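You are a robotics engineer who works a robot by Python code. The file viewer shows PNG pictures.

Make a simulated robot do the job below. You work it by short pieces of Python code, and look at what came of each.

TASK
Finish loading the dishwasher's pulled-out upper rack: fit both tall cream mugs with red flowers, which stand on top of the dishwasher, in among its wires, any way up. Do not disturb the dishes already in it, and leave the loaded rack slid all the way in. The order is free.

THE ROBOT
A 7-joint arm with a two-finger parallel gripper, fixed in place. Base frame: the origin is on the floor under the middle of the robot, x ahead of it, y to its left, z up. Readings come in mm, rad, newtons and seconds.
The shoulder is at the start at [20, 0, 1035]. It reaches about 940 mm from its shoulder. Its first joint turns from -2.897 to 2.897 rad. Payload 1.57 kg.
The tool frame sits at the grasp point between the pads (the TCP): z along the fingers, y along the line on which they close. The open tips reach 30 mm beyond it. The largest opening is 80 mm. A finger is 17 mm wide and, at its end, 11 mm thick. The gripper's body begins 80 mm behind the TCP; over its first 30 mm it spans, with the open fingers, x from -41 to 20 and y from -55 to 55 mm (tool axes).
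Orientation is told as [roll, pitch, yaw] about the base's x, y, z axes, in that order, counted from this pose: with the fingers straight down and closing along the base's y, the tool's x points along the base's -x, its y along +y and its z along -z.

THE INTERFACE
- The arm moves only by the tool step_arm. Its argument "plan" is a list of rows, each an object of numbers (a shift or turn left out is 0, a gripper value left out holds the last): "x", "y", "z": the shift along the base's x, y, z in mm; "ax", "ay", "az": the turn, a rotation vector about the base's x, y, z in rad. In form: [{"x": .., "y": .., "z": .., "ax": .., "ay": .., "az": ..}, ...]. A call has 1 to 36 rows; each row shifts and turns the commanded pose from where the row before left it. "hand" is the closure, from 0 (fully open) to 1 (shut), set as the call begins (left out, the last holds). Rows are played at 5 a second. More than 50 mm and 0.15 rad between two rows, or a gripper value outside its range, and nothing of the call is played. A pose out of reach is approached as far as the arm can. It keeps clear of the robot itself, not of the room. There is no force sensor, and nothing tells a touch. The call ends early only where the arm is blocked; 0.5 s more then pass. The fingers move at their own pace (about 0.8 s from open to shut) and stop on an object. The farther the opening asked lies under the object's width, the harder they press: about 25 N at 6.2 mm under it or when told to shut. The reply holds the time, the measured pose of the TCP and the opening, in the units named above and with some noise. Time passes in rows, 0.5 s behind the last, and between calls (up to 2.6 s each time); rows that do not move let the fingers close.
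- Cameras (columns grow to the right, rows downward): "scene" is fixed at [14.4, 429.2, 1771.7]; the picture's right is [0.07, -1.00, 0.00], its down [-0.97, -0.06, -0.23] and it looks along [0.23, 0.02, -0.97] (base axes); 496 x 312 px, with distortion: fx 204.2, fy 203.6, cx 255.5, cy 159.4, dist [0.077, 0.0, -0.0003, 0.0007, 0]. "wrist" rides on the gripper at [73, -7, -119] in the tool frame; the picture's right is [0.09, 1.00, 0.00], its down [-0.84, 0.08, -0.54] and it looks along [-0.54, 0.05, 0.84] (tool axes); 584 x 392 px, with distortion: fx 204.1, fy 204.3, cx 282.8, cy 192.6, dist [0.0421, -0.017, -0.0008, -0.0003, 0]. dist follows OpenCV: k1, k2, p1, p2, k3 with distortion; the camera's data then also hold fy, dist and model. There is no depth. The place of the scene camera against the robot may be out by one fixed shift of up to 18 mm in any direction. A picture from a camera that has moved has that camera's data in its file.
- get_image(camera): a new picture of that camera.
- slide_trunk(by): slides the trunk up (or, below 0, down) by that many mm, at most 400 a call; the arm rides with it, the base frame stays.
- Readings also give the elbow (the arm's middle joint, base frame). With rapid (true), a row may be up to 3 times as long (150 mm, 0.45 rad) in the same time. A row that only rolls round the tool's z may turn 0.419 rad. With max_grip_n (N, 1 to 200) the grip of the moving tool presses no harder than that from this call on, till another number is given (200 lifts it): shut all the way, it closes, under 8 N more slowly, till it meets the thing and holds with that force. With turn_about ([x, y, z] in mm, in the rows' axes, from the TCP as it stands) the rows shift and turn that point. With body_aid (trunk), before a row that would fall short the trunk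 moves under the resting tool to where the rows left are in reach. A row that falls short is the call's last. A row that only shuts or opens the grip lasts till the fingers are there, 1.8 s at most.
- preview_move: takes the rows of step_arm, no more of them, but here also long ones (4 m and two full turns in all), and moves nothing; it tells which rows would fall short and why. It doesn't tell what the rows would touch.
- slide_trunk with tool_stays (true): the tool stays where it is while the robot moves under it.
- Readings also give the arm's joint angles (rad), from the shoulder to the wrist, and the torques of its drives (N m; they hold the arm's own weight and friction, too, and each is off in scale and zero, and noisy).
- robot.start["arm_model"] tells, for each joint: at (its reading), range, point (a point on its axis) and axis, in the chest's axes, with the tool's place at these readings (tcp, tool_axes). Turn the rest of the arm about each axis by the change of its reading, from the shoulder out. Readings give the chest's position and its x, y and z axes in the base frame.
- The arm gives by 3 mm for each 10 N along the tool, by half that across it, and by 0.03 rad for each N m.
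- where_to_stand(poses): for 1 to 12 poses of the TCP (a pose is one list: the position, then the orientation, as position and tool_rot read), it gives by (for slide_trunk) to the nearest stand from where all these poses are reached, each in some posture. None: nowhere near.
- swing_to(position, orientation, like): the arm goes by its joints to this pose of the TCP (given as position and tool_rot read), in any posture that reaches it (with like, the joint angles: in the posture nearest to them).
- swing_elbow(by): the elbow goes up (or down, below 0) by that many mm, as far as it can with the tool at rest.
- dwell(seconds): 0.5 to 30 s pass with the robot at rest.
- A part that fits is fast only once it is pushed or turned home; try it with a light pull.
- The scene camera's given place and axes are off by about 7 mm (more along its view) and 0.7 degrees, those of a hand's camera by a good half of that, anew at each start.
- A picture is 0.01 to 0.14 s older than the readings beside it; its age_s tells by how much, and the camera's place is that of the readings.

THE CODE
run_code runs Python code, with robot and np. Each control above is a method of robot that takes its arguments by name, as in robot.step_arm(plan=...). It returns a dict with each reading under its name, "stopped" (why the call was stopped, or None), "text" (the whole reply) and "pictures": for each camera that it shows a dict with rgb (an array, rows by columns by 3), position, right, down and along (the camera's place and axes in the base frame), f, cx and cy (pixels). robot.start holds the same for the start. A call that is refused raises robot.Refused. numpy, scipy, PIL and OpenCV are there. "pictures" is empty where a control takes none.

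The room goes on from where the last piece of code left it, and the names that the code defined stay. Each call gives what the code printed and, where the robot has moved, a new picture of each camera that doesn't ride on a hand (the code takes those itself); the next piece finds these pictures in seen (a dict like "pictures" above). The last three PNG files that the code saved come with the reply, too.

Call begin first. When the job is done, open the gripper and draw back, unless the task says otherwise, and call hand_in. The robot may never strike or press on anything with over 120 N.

Request:
begin()

```text
The code runs in /workdir/runs/start0.
time_s: 0.0
position: [187.9, 405.2, 1143.7]
tool_rot: [0.001, 0.0, 0.001]
grip_width: 80.0
joint angles: [-0.969, 0.148, 0.237, 1.578, -0.035, 1.421, 1.208]
joint torques: [0.58, -10.85, 0.19, -7.92, -0.05, -0.09, -0.03]
elbow: [62.1, 75.7, 1386.0]
trunk travel left (down, up): [-50.0, 65.0]
chest position: [0.0, -0.1, 1035.1]
chest axes: [[1.0, 0.0, 0.0], [0.0, 1.0, 0.0], [0.0, 0.0, 1.0]]
at 0 s; pictures: scene
```

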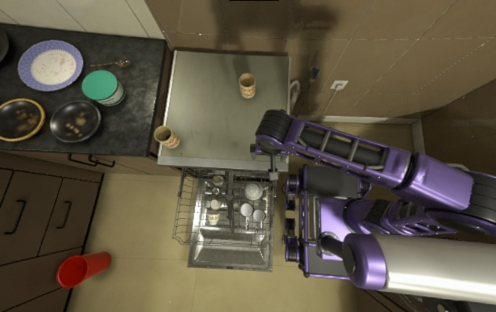

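```python
from PIL import Image
import cv2, json
print({k:v for k,v in robot.start.items() if k not in ('pictures',)})
s=robot.get_image(camera='scene')
w=robot.get_image(camera='wrist')
def save(rgb,name,scale=2,box=None):
    im=Image.fromarray(rgb)
    if box: im=im.crop(box)
    im=im.resize((int(im.width*scale),int(im.height*scale)),Image.LANCZOS); im.save(name)
ps=s['pictures']['scene']; pw=w['pictures']['wrist']
print({k:v for k,v in ps.items() if k!='rgb'});print({k:v for k,v in pw.items() if k!='rgb'})
save(ps['rgb'],'s.png',3)
save(ps['rgb'],'sz.png',5,(130,40,330,280))
save(pw['rgb'],'w.png',2.5)
```

```text
{'stopped': None, 'text': 'time_s: 0.0\nposition: [187.9, 405.2, 1143.7]\ntool_rot: [0.001, 0.0, 0.001]\ngrip_width: 80.0\njoint angles: [-0.969, 0.148, 0.237, 1.578, -0.035, 1.421, 1.208]\njoint torques: [0.58, -10.85, 0.19, -7.92, -0.05, -0.09, -0.03]\nelbow: [62.1, 75.7, 1386.0]\ntrunk travel left (down, up): [-50.0, 65.0]\nchest position: [0.0, -0.1, 1035.1]\nchest axes: [[1.0, 0.0, 0.0], [0.0, 1.0, 0.0], [0.0, 0.0, 1.0]]', 'time_s': 0.0, 'position': [187.9, 405.2, 1143.7], 'tool_rot': [0.001, 0.0, 0.001], 'grip_width': 80.0, 'joint angles': [-0.969, 0.148, 0.237, 1.578, -0.035, 1.421, 1.208], 'joint torques': [0.58, -10.85, 0.19, -7.92, -0.05, -0.09, -0.03], 'elbow': [62.1, 75.7, 1386.0], 'trunk travel left (down, up)': [-50.0, 65.0], 'chest position': [0.0, -0.1, 1035.1], 'chest axes': [[1.0, 0.0, 0.0], [0.0, 1.0, 0.0], [0.0, 0.0, 1.0]], 'arm_model': {'at': [-0.96813, 0.14783, 0.23702, 1.57725, -0.03508, 1.42035, 1.20777], 'range': [[-2.86234, 2.86234], [-1.46608, 2.05949], [-2.56563, 2.56563], [0.03491, 2.56563], [-2.86234, 2.86234], [-2.00713, 2.00713], [-3.00197, 3.00197]], 'point': [[20.0, 0.0, -150.0], [20.0, 0.0, 0.0], [29.0, 13.1, 106.8], [62.7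, 77.0, 350.9], [105.1, 185.1, 369.7], [188.7, 405.1, 334.1], [188.7, 405.1, 264.1]], 'axis': [[0.0, 0.0, -1.0], [-0.8238, 0.5669, 0.0], [0.0835, 0.1213, 0.9891], [-0.9324, 0.3597, 0.0346], [0.3511, 0.9243, -0.1496], [-0.9349, 0.355, -0.0001], [0.0002, 0.0002, -1.0]], 'slides': [False, False, False, False, False, False, False], 'tcp': [188.7, 405.1, 109.1], 'tool_axes': [[-1.0, -0.0001, -0.0002], [-0.0001, 1.0, 0.0002], [0.0002, 0.0002, -1.0]]}}
{'position': array([  14.4,  429.2, 1771.7]), 'right': array([ 0.066 , -0.9978,  0.    ]), 'down': array([-0.9714, -0.0642, -0.2288]), 'along': array([ 0.2283,  0.0151, -0.9735]), 'f': 204.2, 'cx': 255.5, 'cy': 159.4, 'fy': 203.6, 'dist': array([ 0.077 ,  0.    , -0.0003,  0.0007,  0.    ]), 'model': 'radial', 'age_s': 0.046}
{'position': array([ 116.2,  397.7, 1264.9]), 'right': array([-9.290e-02,  9.956e-01,  4.000e-04]), 'down': array([0.8358, 0.0778, 0.5436]), 'along': array([ 0.5412,  0.0508, -0.8394]), 'f': 204.1, 'cx': 282.8, 'cy': 192.6, 'fy': 204.3, 'dist': array([ 0.0421, -0.017 , -0.0008, -0.0003,  0.    ]), 'model': 'radial', 'age_s': 0.034}
at 0 s; pictures: s.png, sz.png, w.png
```

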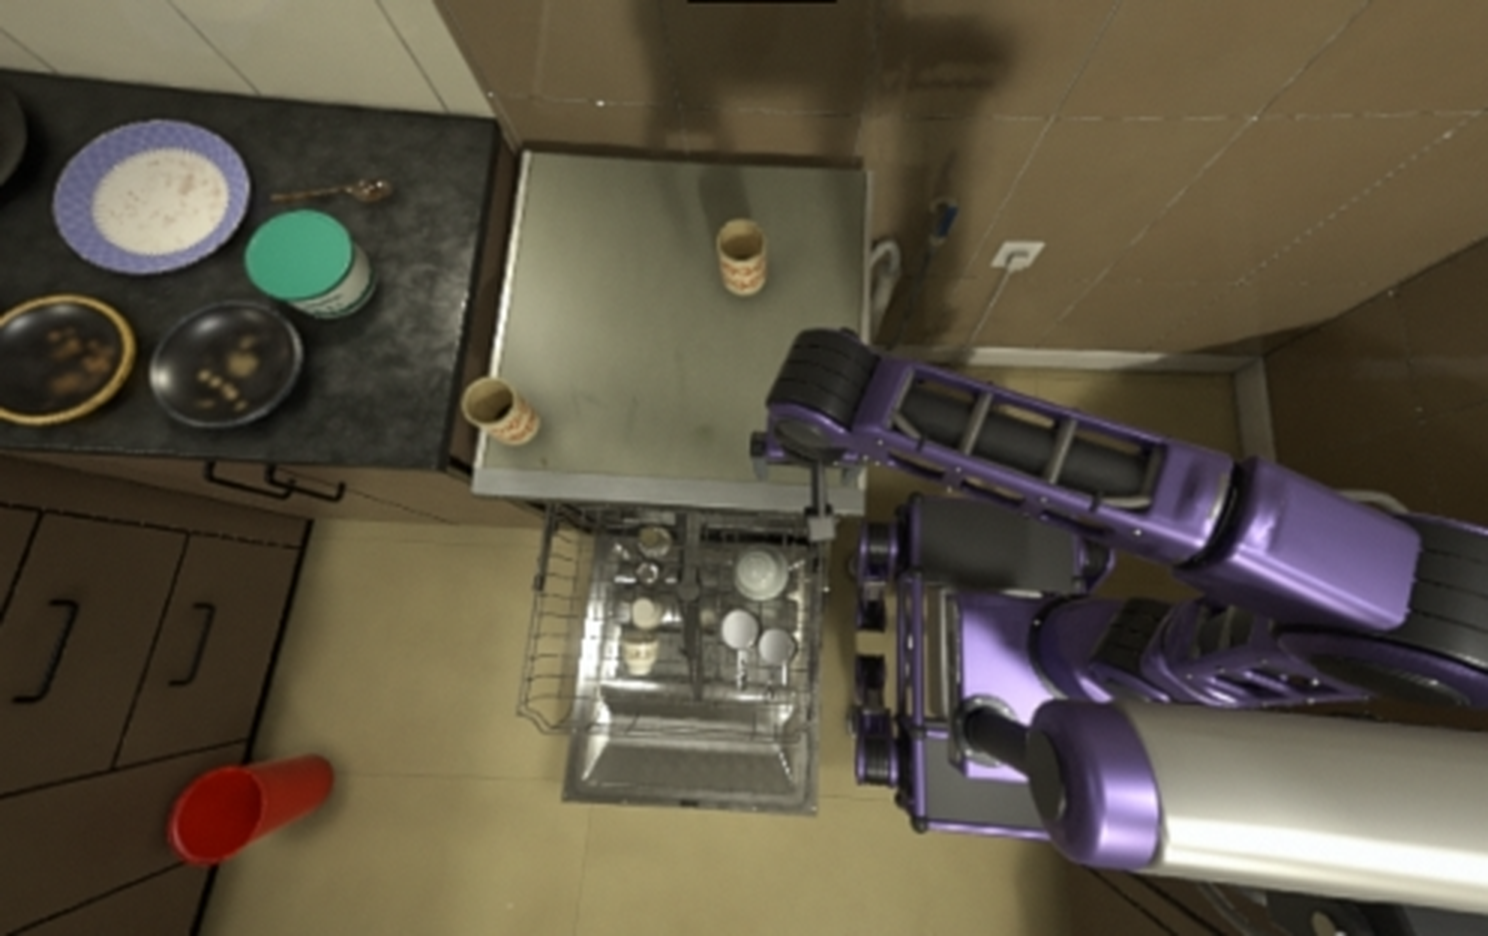

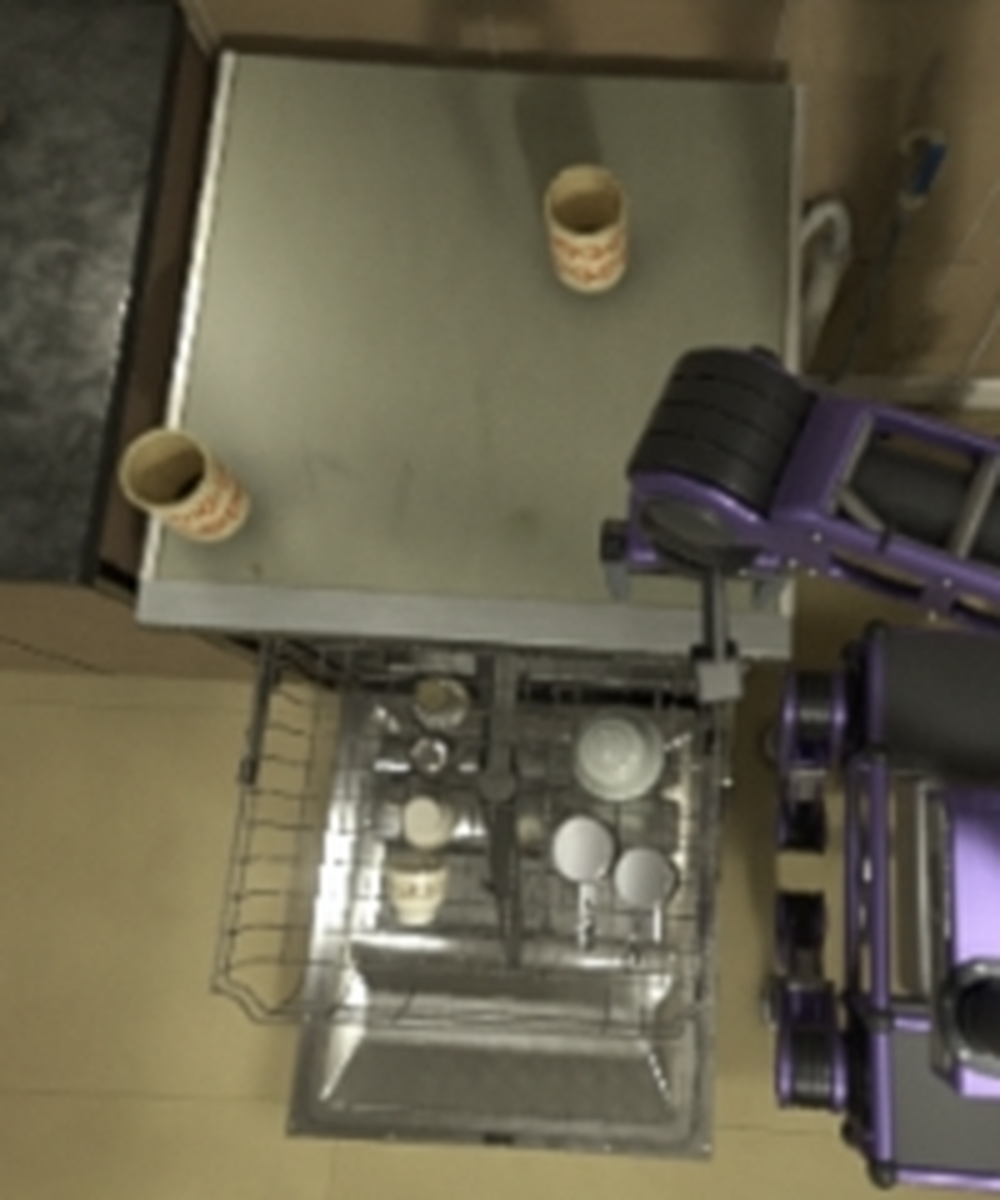

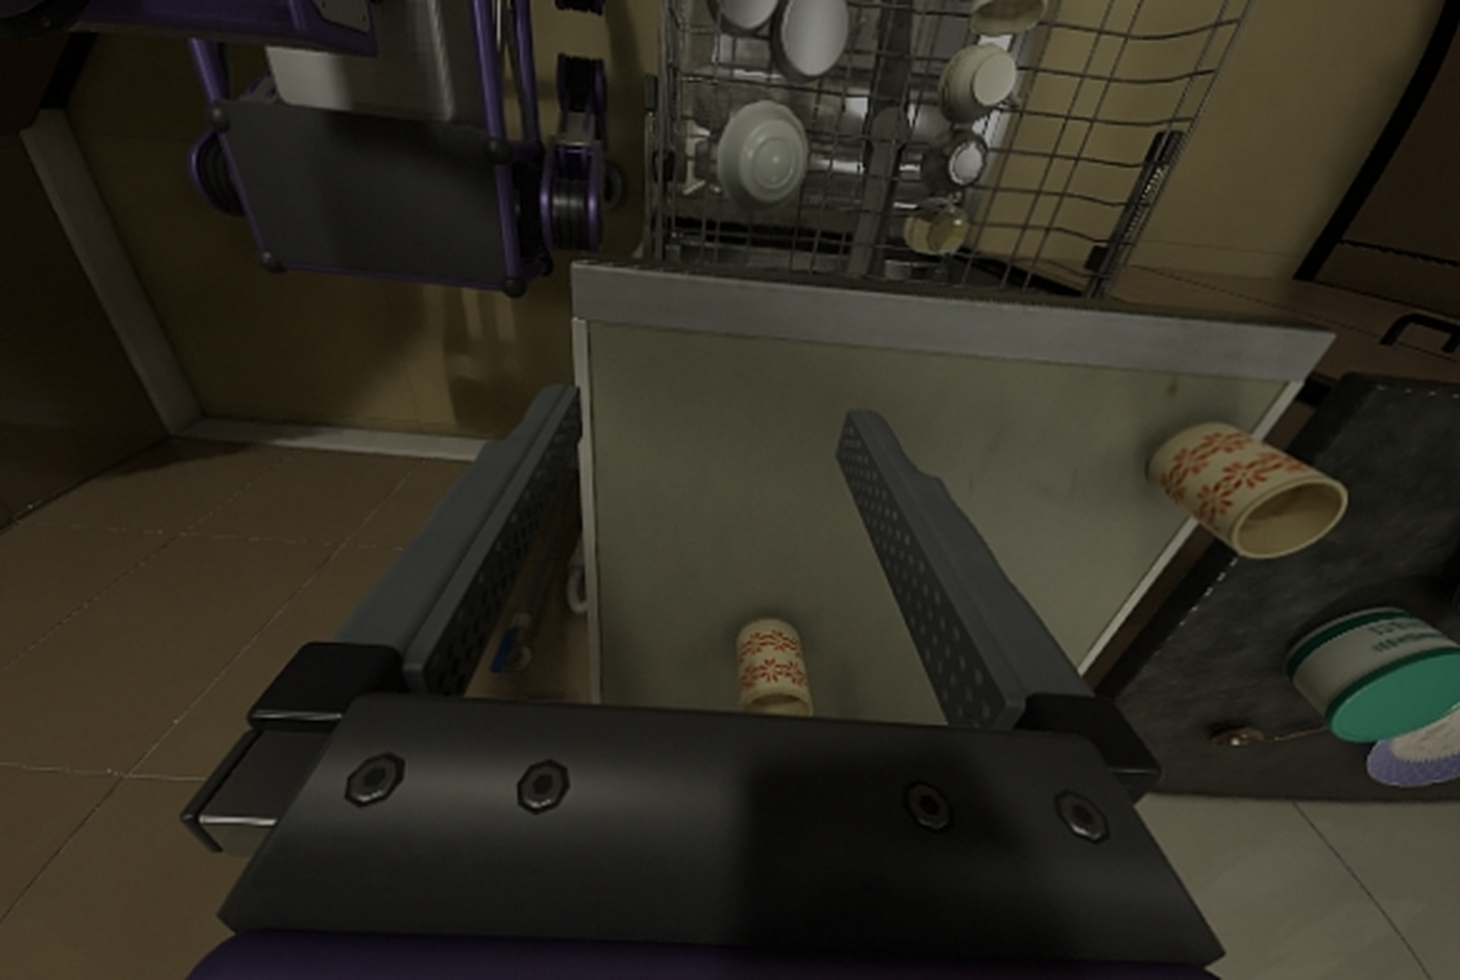

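```python
from scipy.spatial.transform import Rotation as Rot
from PIL import ImageDraw
R0=np.array([[-1,0,0],[0,1,0],[0,0,-1.]])
def Kof(p): return np.array([[p['f'],0,p['cx']],[0,p.get('fy',p['f']),p['cy']],[0,0,1.]])
def Rc(p):
    M=np.array([p['right'],p['down'],p['along']]).T
    u,_,vt=np.linalg.svd(M); return u@vt
def ray(p,uv):
    n=cv2.undistortPointsIter(np.array(uv,float).reshape(-1,1,2),Kof(p),np.array(p['dist'],float),None,None,(3,100,1e-9)).reshape(-1,2)
    d=np.c_[n,np.ones(len(n))]@Rc(p).T
    d/=np.linalg.norm(d,axis=1,keepdims=True)
    return d[0] if np.ndim(uv)==1 else d
def proj(p,X):
    X=np.array(X,float); Y=(X.reshape(-1,3)-p['position'])@Rc(p)
    uv=cv2.projectPoints(Y,np.zeros(3),np.zeros(3),Kof(p),np.array(p['dist'],float))[0].reshape(-1,2)
    return uv[0] if X.ndim==1 else uv
def onz(p,uv,z):
    d=ray(p,uv); o=np.array(p['position'])
    t=(z-o[2])/d[...,2]
    return o+d*(t[...,None] if np.ndim(t) else t)
def tri(obs):
    A=np.zeros((3,3));b=np.zeros(3)
    for p,uv in obs:
        d=ray(p,uv);M=np.eye(3)-np.outer(d,d);A+=M;b+=M@p['position']
    X=np.linalg.solve(A,b)
    return X.round(1),[np.round(proj(p,X)-uv,1).tolist() for p,uv in obs]
st=s
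def rot2R(rpy): return Rot.from_euler('xyz',rpy).as_matrix()@R0
def R2rot(R): return Rot.from_matrix(R@R0.T).as_euler('xyz')
cmdP=np.array([188.3,405.1,1144.]); cmdR=R0.copy()
def brief(r):
    print({k:r.get(k) for k in ('time_s','position','tool_rot','grip_width','joint angles','joint torques','elbow','stopped')})
def mkplan(P,R,step=30,rstep=0.1,P0=None,Rs=None):
    P0=cmdP if P0 is None else P0; Rs=cmdR if Rs is None else Rs
    d=np.array(P,float)-P0; rv=Rot.from_matrix(R@Rs.T).as_rotvec()
    n=int(max(1,np.ceil(np.linalg.norm(d)/step),np.ceil(np.linalg.norm(rv)/rstep)))
    return [dict(x=d[0]/n,y=d[1]/n,z=d[2]/n,ax=rv[0]/n,ay=rv[1]/n,az=rv[2]/n) for i in range(n)]
def go(P=None,R=None,step=30,rstep=0.1,quiet=False,**kw):
    global cmdP,cmdR,st
    P=cmdP.copy() if P is None else np.array(P,float); R=cmdR.copy() if R is None else R
    pl=mkplan(P,R,step,rstep)
    while pl:
        st=robot.step_arm(plan=pl[:36],**kw); pl=pl[36:]
        if st['stopped']:
            print('STOPPED',st['text']); cmdP=np.array(st['position']);cmdR=rot2R(st['tool_rot']); return st
    cmdP=P;cmdR=R
    if not quiet: brief(st)
    return st
V={}
def snap(name,cam='wrist',scale=2.5,gamma=0.7,sv=True):
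    r=robot.get_image(camera=cam); p=r['pictures'][cam]; p['tcp']=np.array(r['position']) if 'position' in r else None; p['rot']=r.get('tool_rot'); V[name]=p
    if sv: show(name,scale=scale,gamma=gamma)
    return p
def show(name,box=None,scale=2.5,gamma=0.7,pts=None,lines=None,out=None):
    p=V[name]; rgb=(255*(p['rgb']/255.)**gamma).astype(np.uint8)
    im=Image.fromarray(rgb)
    box=box or (0,0,im.width,im.height)
    im=im.crop(box); im=im.resize((int(im.width*scale),int(im.height*scale)),Image.BICUBIC)
    d=ImageDraw.Draw(im)
    f=lambda uv:((uv[0]+.5-box[0])*scale,(uv[1]+.5-box[1])*scale)
    if pts is not None:
        for X in pts:
            u,v=f(proj(p,X)); d.ellipse((u-2,v-2,u+2,v+2),fill=(0,255,0))
    if lines is not None:
        for L in lines:
            d.line([f(q) for q in proj(p,np.array(L))],fill=(0,255,255),width=1)
    im.save((out or name)+'.png')
V['s0']=ps;V['w0']=pw
print(tri([(ps,(473/3,492/3)),(pw,(1334/2.5,334/2.5))]))
print(tri([(ps,(863/3,514/3)),(pw,(572/2.5,265/2.5))]))
print(tri([(ps,(487/3,400/3)),(pw,(1290/2.5,515/2.5))]))
print(tri([(ps,(761/3,571/3)),(pw,(772/2.5,158/2.5))]))
print(tri([(ps,(643/3,613/3)),(pw,(990/2.5,77/2.5))]))
print(robot.preview_move(plan=mkplan([0,560,1144],R0))['text'])
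print(robot.preview_move(plan=mkplan([-200,560,1100],R0))['text'])
```

```text
(array([183. , 870.6, 880.4]), [[0.2, -2.0], [2.7, -4.8]])
(array([208.9, 282. , 762.1]), [[-0.3, -1.7], [-0.9, -4.1]])
(array([293. , 829.8, 967.1]), [[0.4, -1.2], [2.2, -2.5]])
(array([110.5, 452.1, 690.3]), [[-1.3, -2.0], [-2.6, -5.4]])
(array([ 27.3, 660.3, 625.8]), [[-0.9, -2.1], [-0.8, -5.9]])
every row is in reach
every row is in reach
at 0 s; pictures: scene
```

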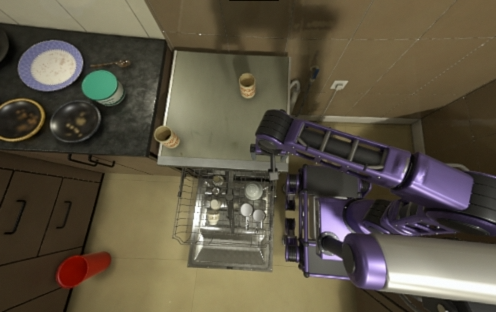

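```python
def Rx(a): return Rot.from_rotvec([a,0,0]).as_matrix()
def Ry(a): return Rot.from_rotvec([0,a,0]).as_matrix()
def Rz(a): return Rot.from_rotvec([0,0,a]).as_matrix()
go([60,600,1130],R0); snap('w1')
go([-80,600,1050],Ry(0.35)@R0); snap('w2')
```

```text
{'time_s': 2.1, 'position': [61.4, 599.5, 1131.2], 'tool_rot': [-0.001, 0.0, 0.001], 'grip_width': 80.0, 'joint angles': [-1.368, 0.695, 0.309, 0.81, -0.197, 1.66, 1.592], 'joint torques': [0.58, -18.5, 1.38, -6.88, -0.03, -0.16, -0.09], 'elbow': [61.5, 253.1, 1290.3], 'stopped': None}
{'time_s': 3.8, 'position': [-78.6, 598.9, 1048.8], 'tool_rot': [-0.004, 0.345, -0.002], 'grip_width': 80.0, 'joint angles': [-1.368, 0.693, 0.44, 1.117, 0.07, 1.333, 1.695], 'joint torques': [0.87, -18.28, 2.58, -7.64, 0.43, -0.2, -0.1], 'elbow': [57.8, 250.7, 1291.0], 'stopped': None}
at 4 s; pictures: scene, w1.png, w2.png
```

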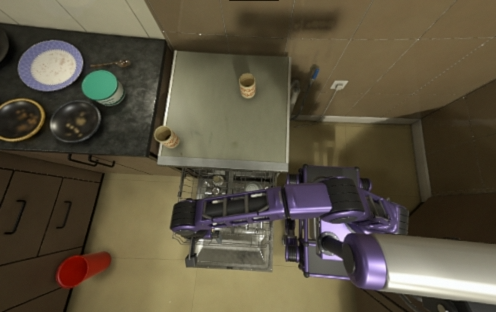

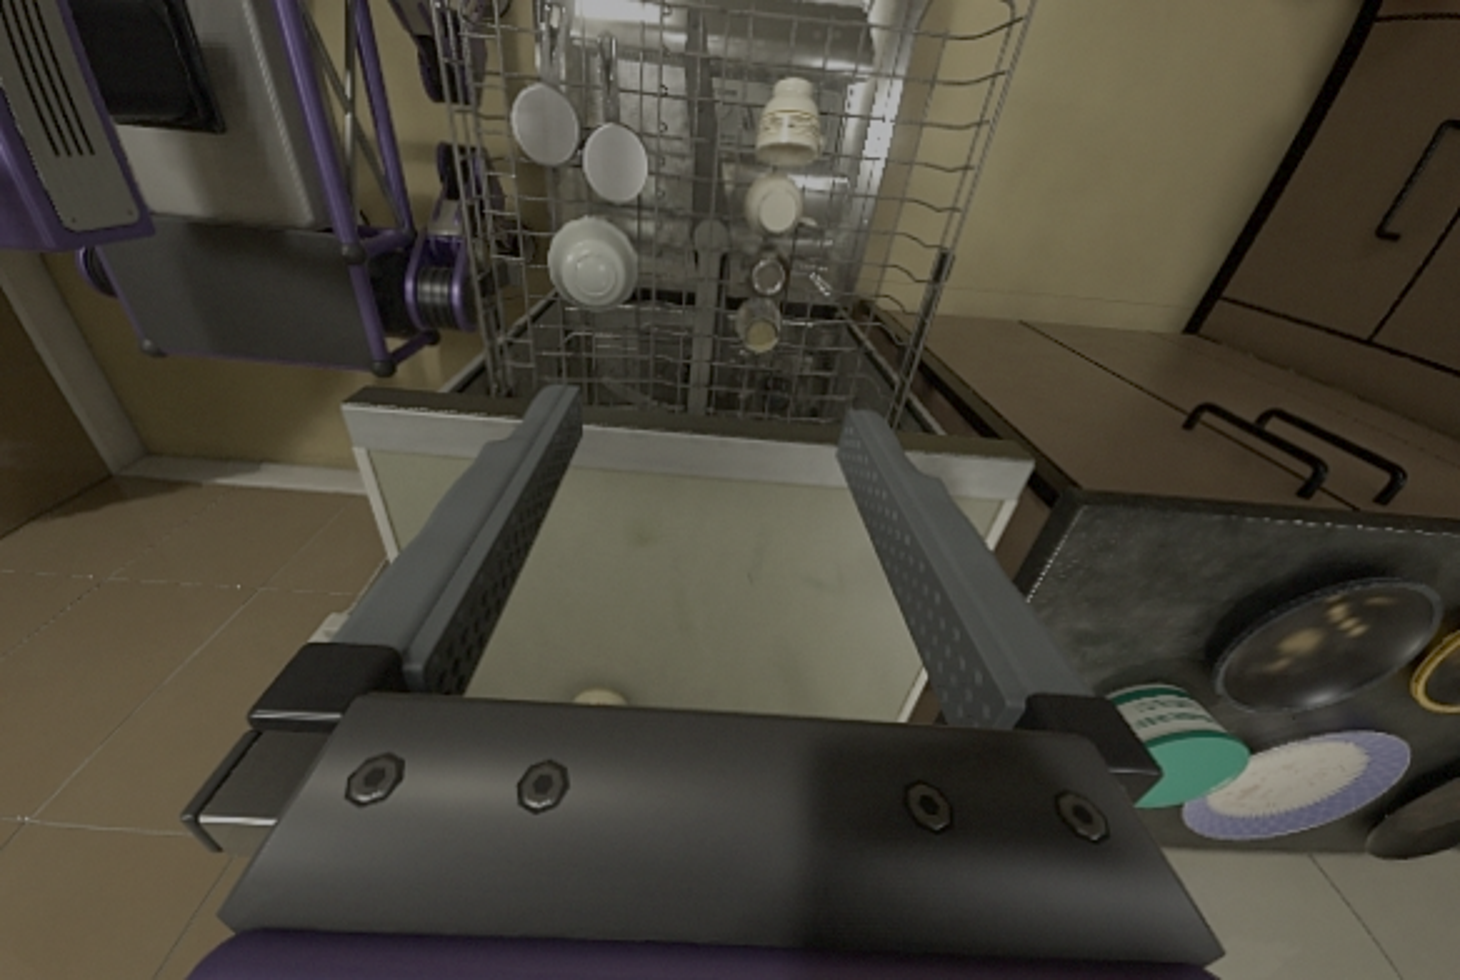

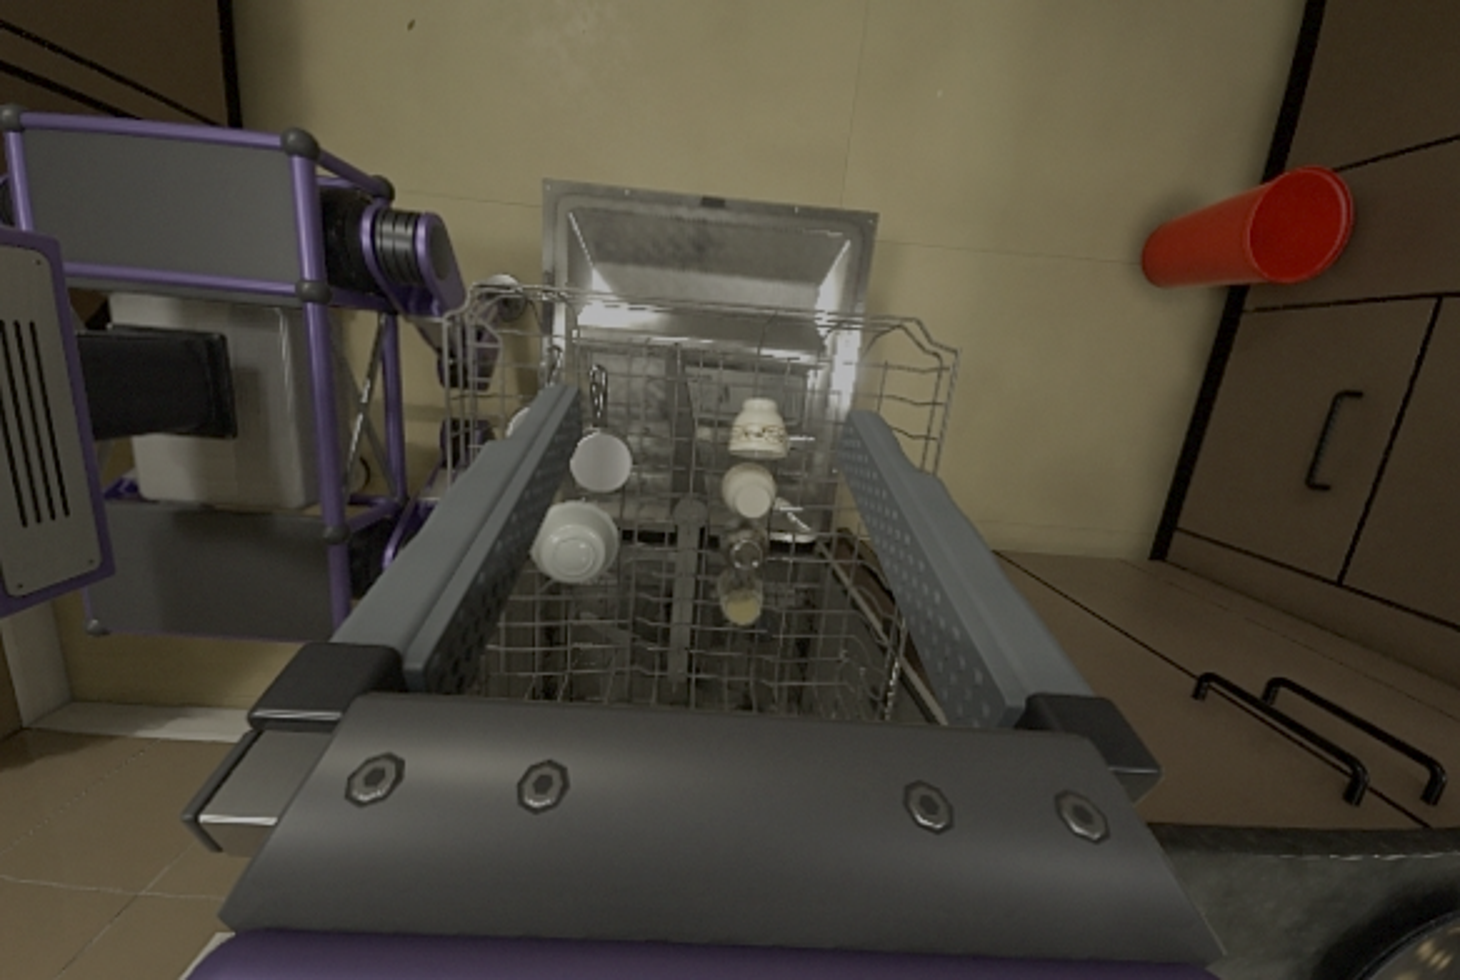

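```python
w0,w1,w2=V['w0'],V['w1'],V['w2']
k=2.5
def T(*a): return tri([(V[n],((u-.75)/k,(v-.75)/k)) for n,u,v in a])
print('corner L',T(('w0',1334,334),('w1',1034,461)))
print('corner R',T(('w0',572,265),('w1',342,405)))
print('bowl',T(('w0',772,158),('w1',597,277),('w2',572,555)))
print('cup',T(('w0',990,77),('w1',778,211),('w2',754,497)))
print('cupfront',T(('w1',793,80),('w2',759,400)))
print('pan',T(('w0',810,25),('w1',615,163),('w2',601,461)))
print('rail',T(('w0',1168,132),('w1',946,250)))
go([-80,640,900],Ry(0.35)@R0); snap('w3')
go([20,640,900],Ry(0.35)@R0); snap('w4')
```

```text
corner L (array([197. , 906.8, 851.5]), [[-0.0, -0.0], [0.0, 0.0]])
corner R (array([199.6, 302.8, 849. ]), [[0.1, 0.1], [-0.1, -0.1]])
bowl (array([123.8, 470.4, 614. ]), [[1.0, 1.7], [-1.7, -1.2], [0.6, -0.3]])
cup (array([ 38. , 675. , 609.9]), [[0.6, 1.5], [-0.1, -0.9], [-0.6, -0.3]])
cupfront (array([-72.8, 672.5, 596.9]), [[-0.1, 0.0], [0.1, 0.0]])
pan (array([ 12.5, 492.3, 588.5]), [[1.0, 1.7], [-0.5, -0.4], [-0.5, -0.7]])
rail (array([ 62.6, 873.7, 610.3]), [[-0.0, -0.1], [0.0, 0.1]])
{'time_s': 5.5, 'position': [-79.2, 639.9, 898.4], 'tool_rot': [-0.004, 0.345, 0.0], 'grip_width': 80.0, 'joint angles': [-1.408, 0.955, 0.393, 1.08, 0.031, 1.122, 1.627], 'joint torques': [0.69, -20.7, 2.37, -7.26, 0.38, -0.22, -0.02], 'elbow': [58.3, 308.6, 1211.8], 'stopped': None}
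{'time_s': 6.7, 'position': [20.7, 641.6, 899.1], 'tool_rot': [-0.004, 0.347, 0.0], 'grip_width': 80.0, 'joint angles': [-1.262, 0.967, 0.382, 1.049, 0.037, 1.192, 1.477], 'joint torques': [0.39, -19.86, 2.28, -7.8, 0.17, -0.01, -0.02], 'elbow': [103.9, 303.7, 1211.1], 'stopped': None}
at 7 s; pictures: scene, w3.png, w4.png
```

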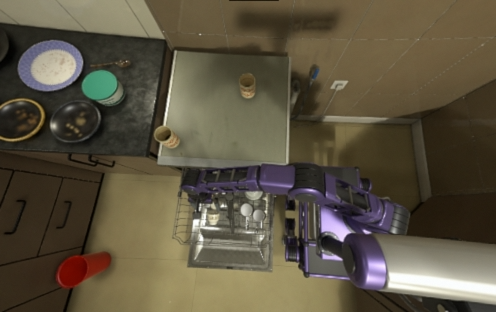

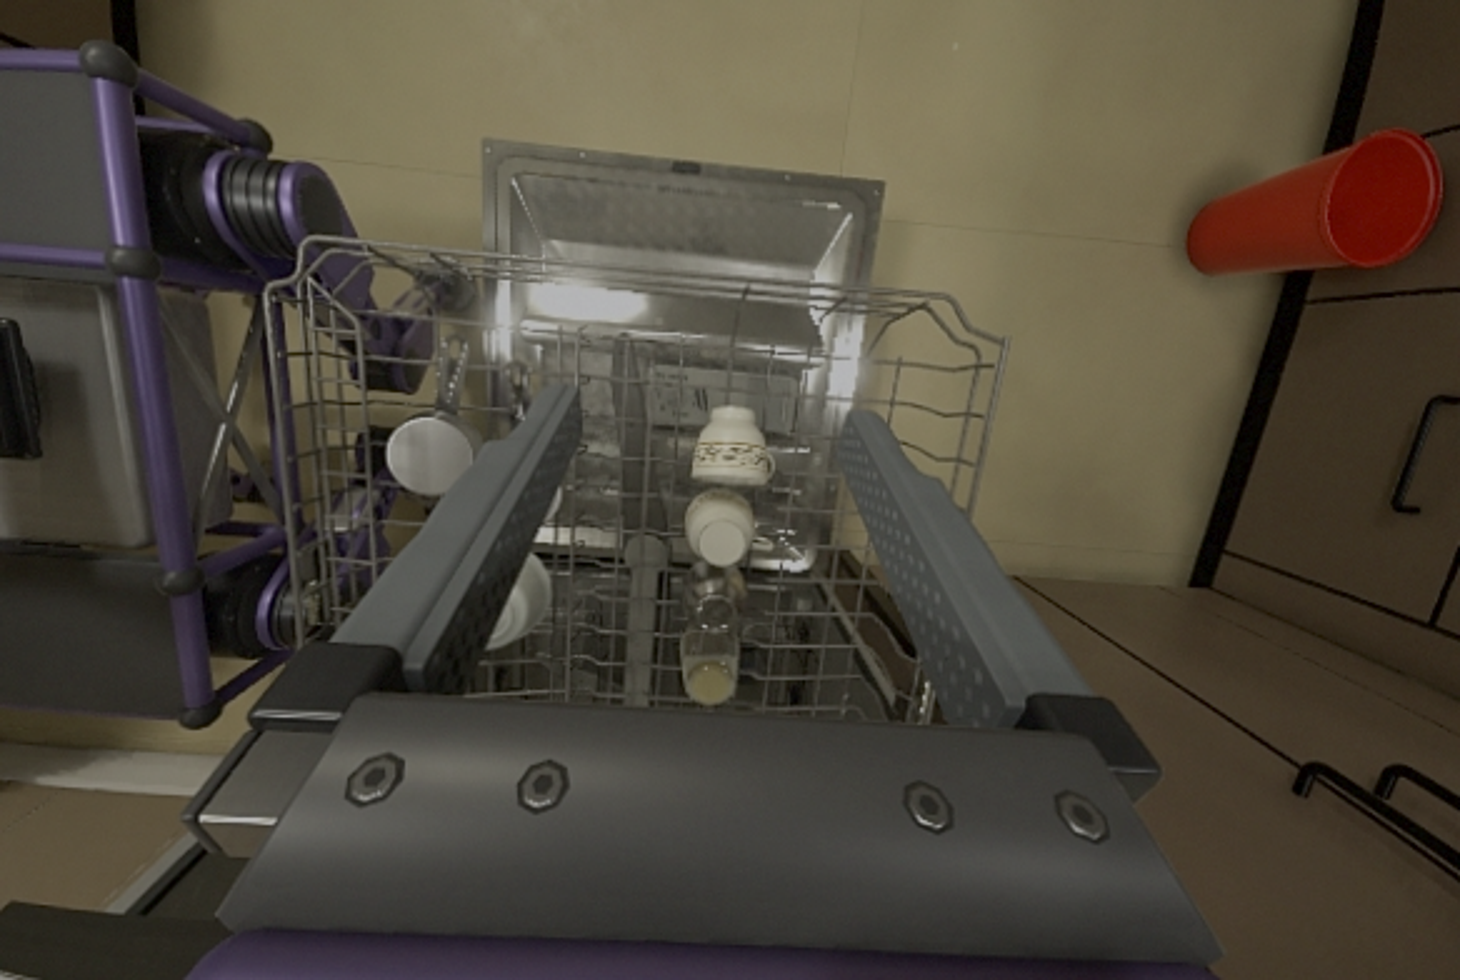

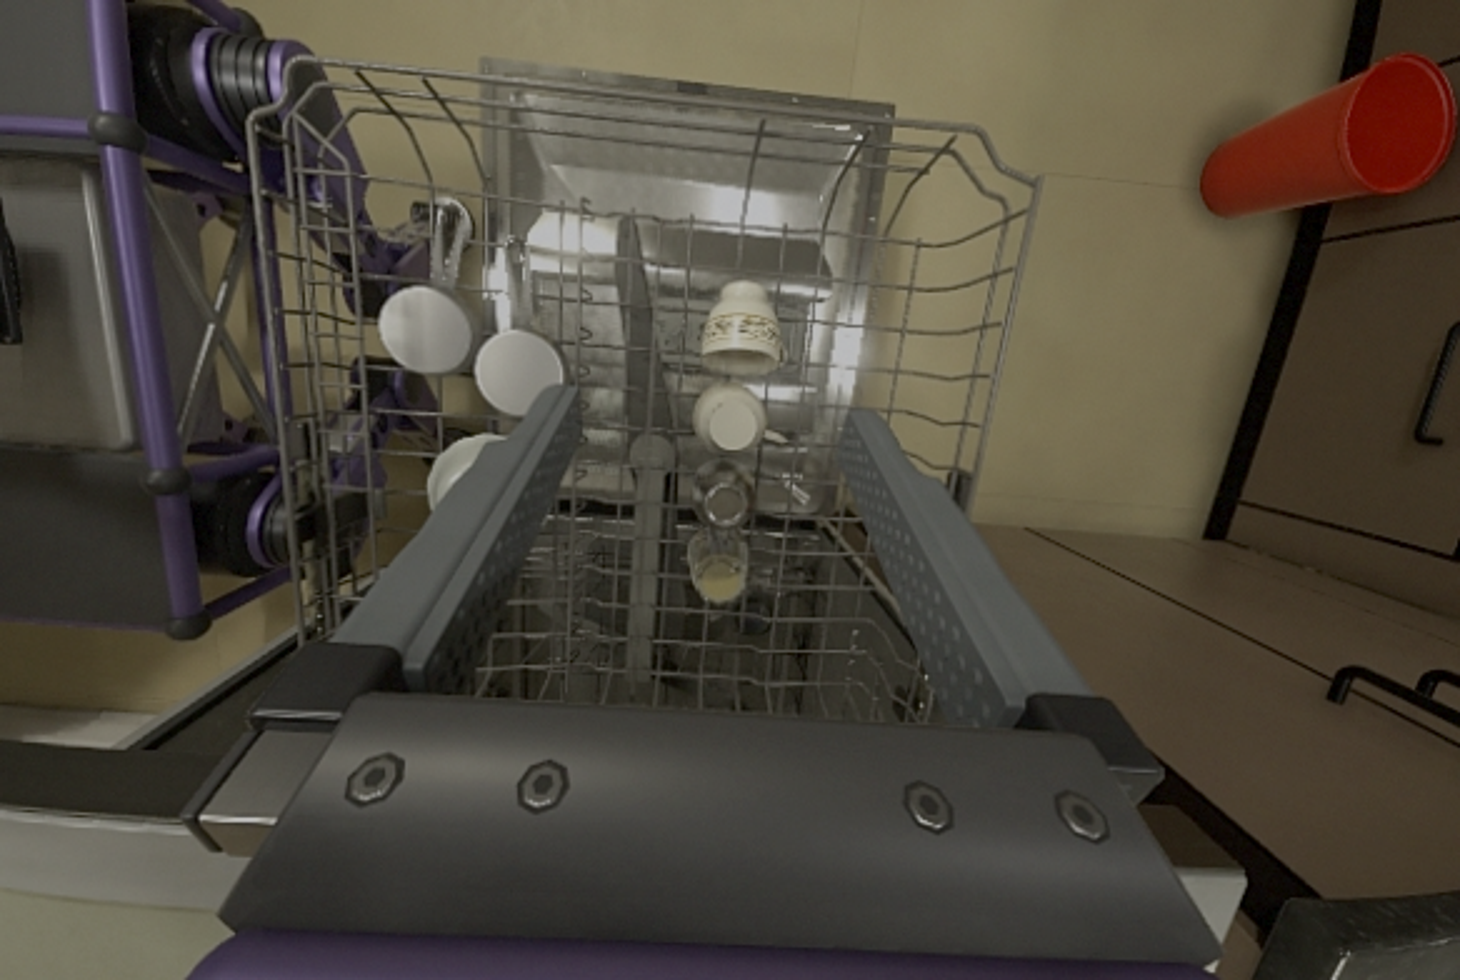

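```python
print('rim far front',T(('w2',958,350),('w3',1008,338),('w4',1041,178)))
print('rim near front',T(('w2',446,321),('w3',265,290),('w4',250,118)))
print('front top',T(('w3',748,286),('w4',764,120)))
print('floor end',T(('w3',900,358),('w4',918,238)))
print('floor end2',T(('w3',682,333),('w4',692,217)))
print('glass top',T(('w3',710,682),('w4',720,581)))
print('steel top',T(('w3',714,612),('w4',726,502)))
print('cup top',T(('w3',721,544),('w4',733,425)))
go([20,760,850],Ry(0.35)@R0); snap('w5')
go([-80,760,830],Ry(0.2)@R0); snap('w6')
```

```text
rim far front (array([-141.6,  851.4,  672.3]), [[-0.1, -0.3], [-0.1, 0.4], [0.3, 0.0]])
rim near front (array([-125.5,  360.1,  675.6]), [[-0.2, -0.5], [0.0, 1.0], [0.4, -0.3]])
front top (array([-162. ,  669. ,  662.4]), [[-0.2, -0.0], [0.2, 0.0]])
floor end (array([-127.8,  821.5,  563. ]), [[-0.4, -0.0], [0.4, -0.0]])
floor end2 (array([-134.1,  624. ,  534.1]), [[0.2, 0.0], [-0.2, -0.0]])
glass top (array([180.3, 674.7, 612.2]), [[-0.2, -0.0], [0.2, 0.0]])
steel top (array([103.8, 671.6, 623.6]), [[0.1, 0.0], [-0.1, -0.0]])
cup top (array([ 37.8, 671. , 630.7]), [[-0.1, -0.0], [0.1, 0.0]])
{'time_s': 7.9, 'position': [22.4, 708.8, 872.8], 'tool_rot': [-0.004, 0.347, 0.0], 'grip_width': 80.0, 'joint angles': [-1.417, 1.407, 0.41, 0.216, -0.059, 1.562, 1.496], 'joint torques': [1.0, -23.81, 0.98, -7.0, 0.33, -0.15, -0.05], 'elbow': [60.3, 360.6, 1062.1], 'stopped': None}
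{'time_s': 9.2, 'position': [-78.6, 708.7, 850.0], 'tool_rot': [0.004, 0.198, 0.002], 'grip_width': 80.0, 'joint angles': [-1.588, 1.34, 0.319, 0.387, -0.115, 1.405, 1.677], 'joint torques': [1.02, -23.56, 1.03, -7.64, 0.16, -0.16, -0.1], 'elbow': [-0.9, 356.1, 1086.9], 'stopped': None}
at 9 s; pictures: scene, w5.png, w6.png
```

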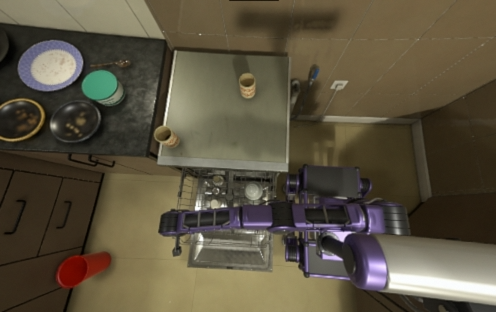

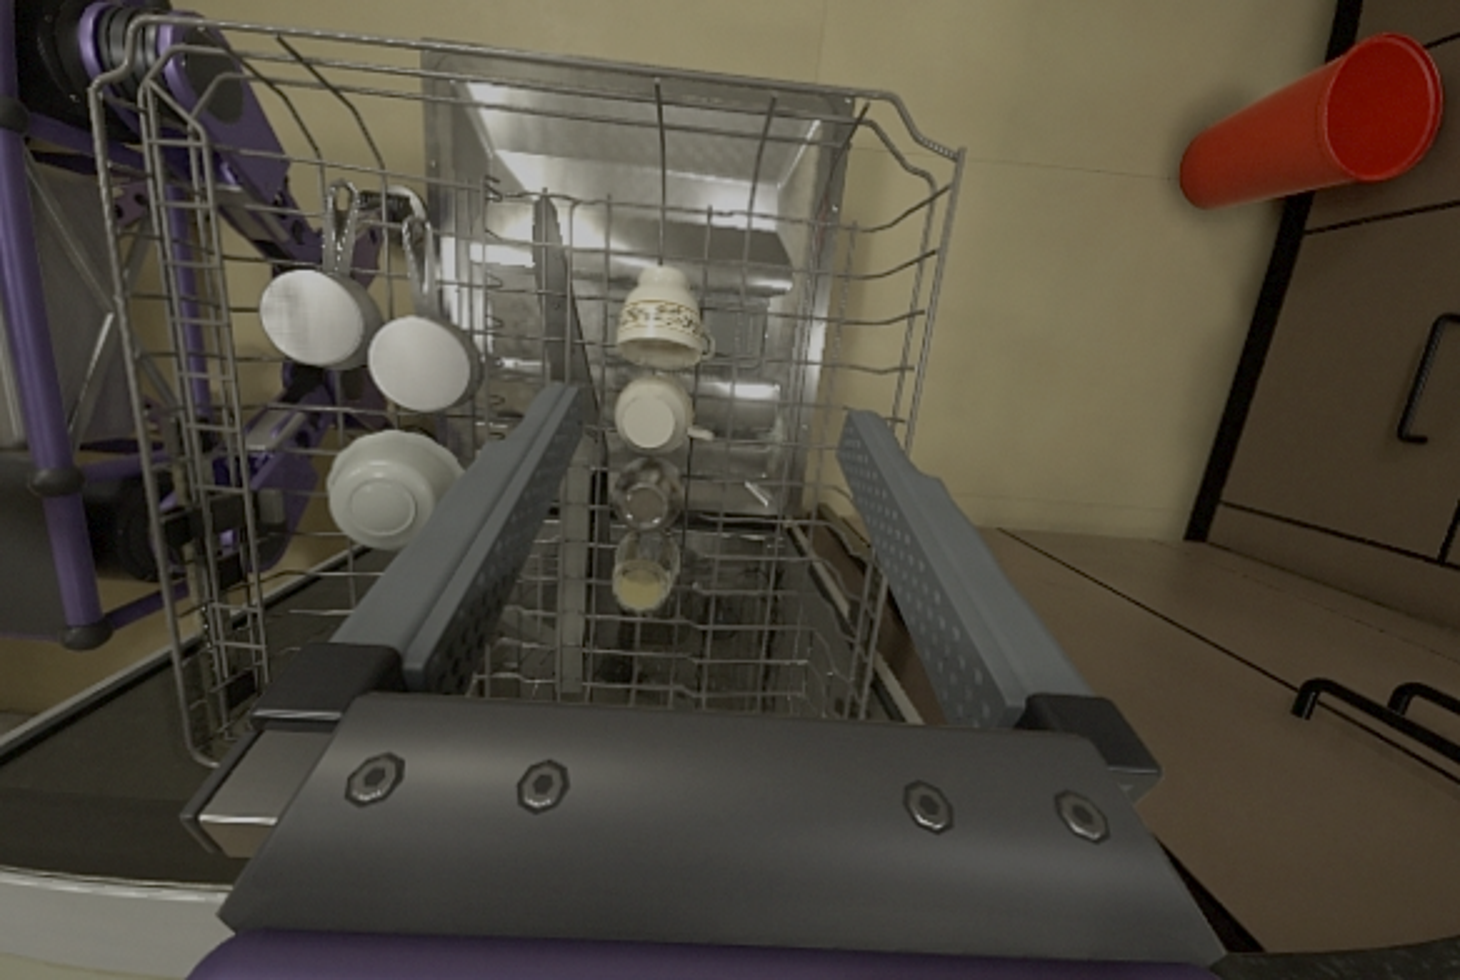

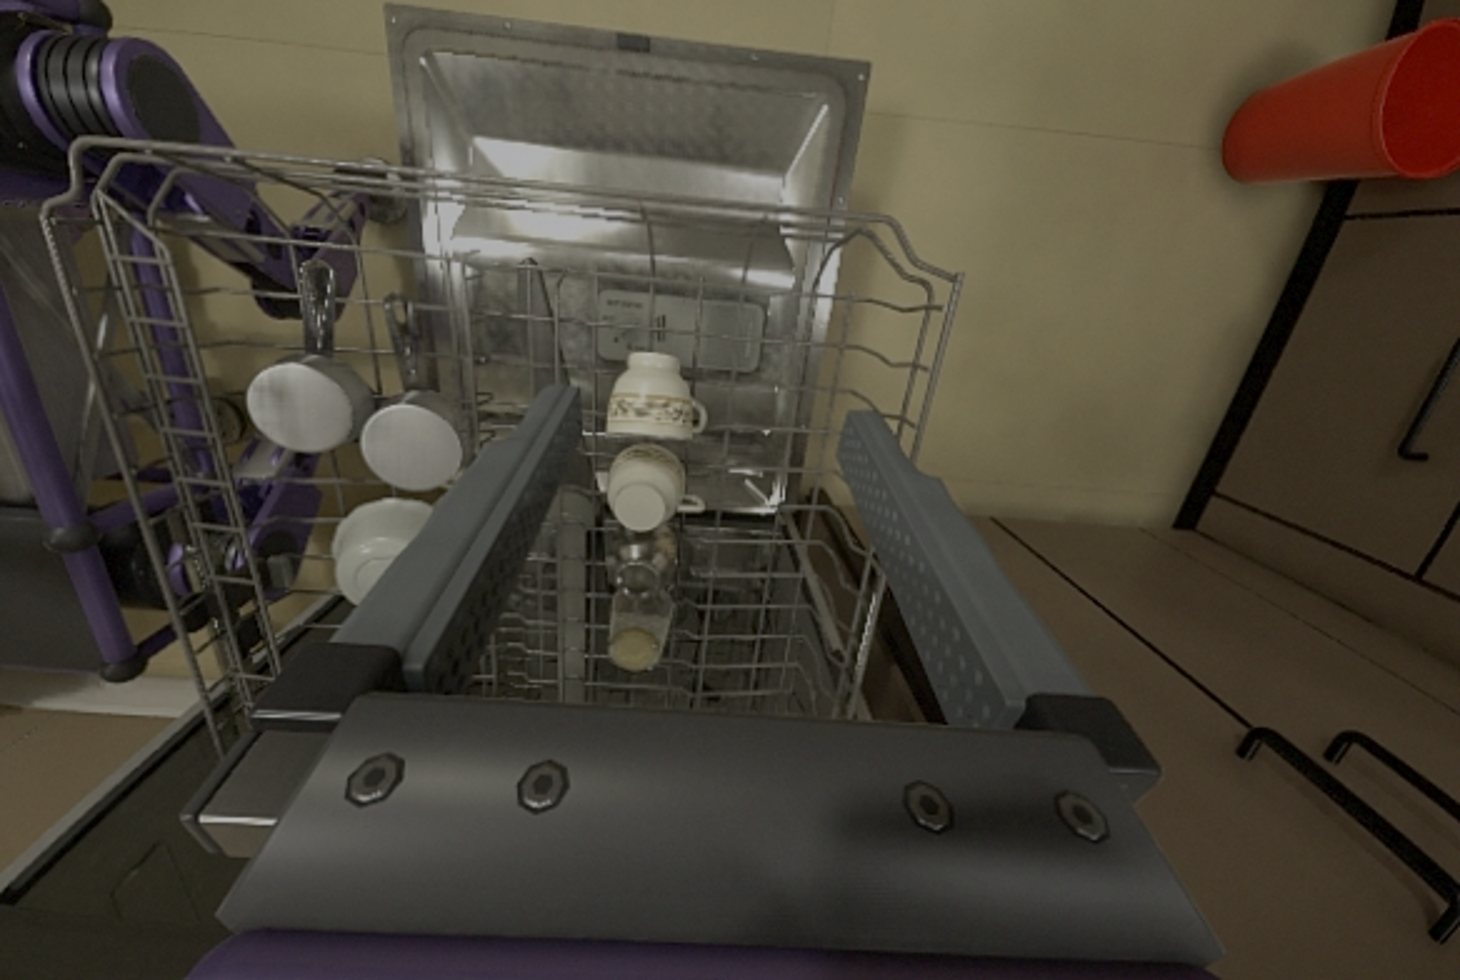

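```python
print(st['text'])
AM=robot.start['arm_model']
qa=np.array(AM['at']); AX=np.array(AM['axis']);AX/=np.linalg.norm(AX,axis=1,keepdims=True); PT=np.array(AM['point']); RNG=np.array(AM['range'])
def fk(q,ch=1035.1):
    R=np.eye(3);t=np.zeros(3);pts=[]
    for i in range(7):
        pts.append(R@PT[i]+t+[0,0,ch])
        Ri=Rot.from_rotvec(AX[i]*(q[i]-qa[i])).as_matrix()
        t=t+R@(PT[i]-Ri@PT[i]); R=R@Ri
    return R@np.array(AM['tcp'])+t+[0,0,ch], R@np.array(AM['tool_axes']).T, np.array(pts)
from scipy.optimize import least_squares
def ik(P,R,q0,ch=1035.1,w=0.02):
    q0=np.clip(np.array(q0,float),RNG[:,0]+.03,RNG[:,1]-.03)
    def f(q):
        p,r,_=fk(q,ch); return np.r_[p-P,300*Rot.from_matrix(r@R.T).as_rotvec(),w*(q-q0)]
    s=least_squares(f,q0,bounds=(RNG[:,0]+.02,RNG[:,1]-.02))
    return s.x,np.linalg.norm(s.fun[:6])
print(fk(st['joint angles'],st['chest position'][2])[0],st['position'])
def sync(r=None):
    global cmdP,cmdR
    r=r or st
    cmdP=np.array(r['position'],float);cmdR=rot2R(r['tool_rot'])
def go(P=None,R=None,step=30,rstep=0.1,quiet=False,check=True,**kw):
    global cmdP,cmdR,st
    P=cmdP.copy() if P is None else np.array(P,float); R=cmdR.copy() if R is None else R
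    pl=mkplan(P,R,step,rstep)
    if check:
        t=robot.preview_move(plan=pl[:36])['text']
        if 'every row is in reach' not in t:
            print('PREVIEW',t); raise RuntimeError('not in reach')
    while pl:
        st=robot.step_arm(plan=pl[:36],**kw); pl=pl[36:]
        if st['stopped'] or 'short' in st['text']:
            print('STOPPED',st['text']); sync(); raise RuntimeError('stopped')
    cmdP=P;cmdR=R
    if not quiet: brief(st)
    e=np.array(st['position'])-P
    if np.linalg.norm(e)>4: print('pos err',e.round(1))
    return st
sync()
go([-80,650,850],Rx(0.3)@Ry(0.2)@R0)
st=robot.slide_trunk(by=-45); print(st['text']); sync()
go([-80,790,790],Rx(0.5)@Ry(0.2)@R0); snap('w7')
go([30,790,790],Rx(0.5)@Ry(0.2)@R0); snap('w8')
```

```text
time_s: 9.2
position: [-78.6, 708.7, 850.0]
tool_rot: [0.004, 0.198, 0.002]
grip_width: 80.0
joint angles: [-1.588, 1.34, 0.319, 0.387, -0.115, 1.405, 1.677]
joint torques: [1.02, -23.56, 1.03, -7.64, 0.16, -0.16, -0.1]
elbow: [-0.9, 356.1, 1086.9]
joints allow a turn about the tool's z of: [1.396, -4.712]
trunk travel left (down, up): [-50.0, 65.0]
chest position: [0.2, -0.5, 1037.6]
chest axes: [[1.0, 0.0, 0.0001], [0.0, 1.0, -0.0001], [-0.0001, 0.0001, 1.0]]
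[-78.67863275 708.51708839 851.99543551] [-78.6, 708.7, 850.0]
{'time_s': 10.4, 'position': [-78.2, 648.7, 851.9], 'tool_rot': [0.31, 0.194, 0.058], 'grip_width': 80.0, 'joint angles': [-1.45, 0.857, 0.333, 1.417, -0.122, 0.583, 1.696], 'joint torques': [-0.1, -18.51, 1.89, -7.41, 0.09, -0.34, -0.01], 'elbow': [43.5, 292.2, 1246.2], 'stopped': None}
time_s: 11.6
position: [-78.9, 649.6, 807.1]
tool_rot: [0.302, 0.194, 0.06]
grip_width: 80.0
joint angles: [-1.461, 0.852, 0.316, 1.412, -0.098, 0.592, 1.679]
joint torques: [0.41, -18.86, 2.15, -7.14, 0.07, -0.49, -0.05]
elbow: [41.4, 292.2, 1200.4]
trunk travel left (down, up): [-5.0, 110.0]
chest position: [0.3, 0.3, 991.0]
chest axes: [[1.0, 0.0, 0.0], [0.0, 1.0, -0.0001], [0.0, 0.0001, 1.0]]
{'time_s': 13.1, 'position': [-81.3, 788.2, 790.1], 'tool_rot': [0.501, 0.176, 0.097], 'grip_width': 80.0, 'joint angles': [-1.546, 1.218, 0.291, 0.761, -0.12, 0.679, 1.6], 'joint torques': [0.44, -22.77, 2.0, -7.22, 0.1, -0.61, -0.08], 'elbow': [17.1, 349.1, 1081.6], 'stopped': None}
{'time_s': 14.4, 'position': [30.9, 785.9, 789.7], 'tool_rot': [0.505, 0.178, 0.101], 'grip_width': 80.0, 'joint angles': [-1.354, 1.213, 0.356, 0.789, -0.082, 0.698, 1.403], 'joint torques': [0.94, -22.76, 2.03, -8.19, 0.14, -0.37, 0.0], 'elbow': [80.5, 343.3, 1084.4], 'stopped': None}
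pos err [ 0.9 -4.1 -0.3]
at 14 s; pictures: scene, w7.png, w8.png
```

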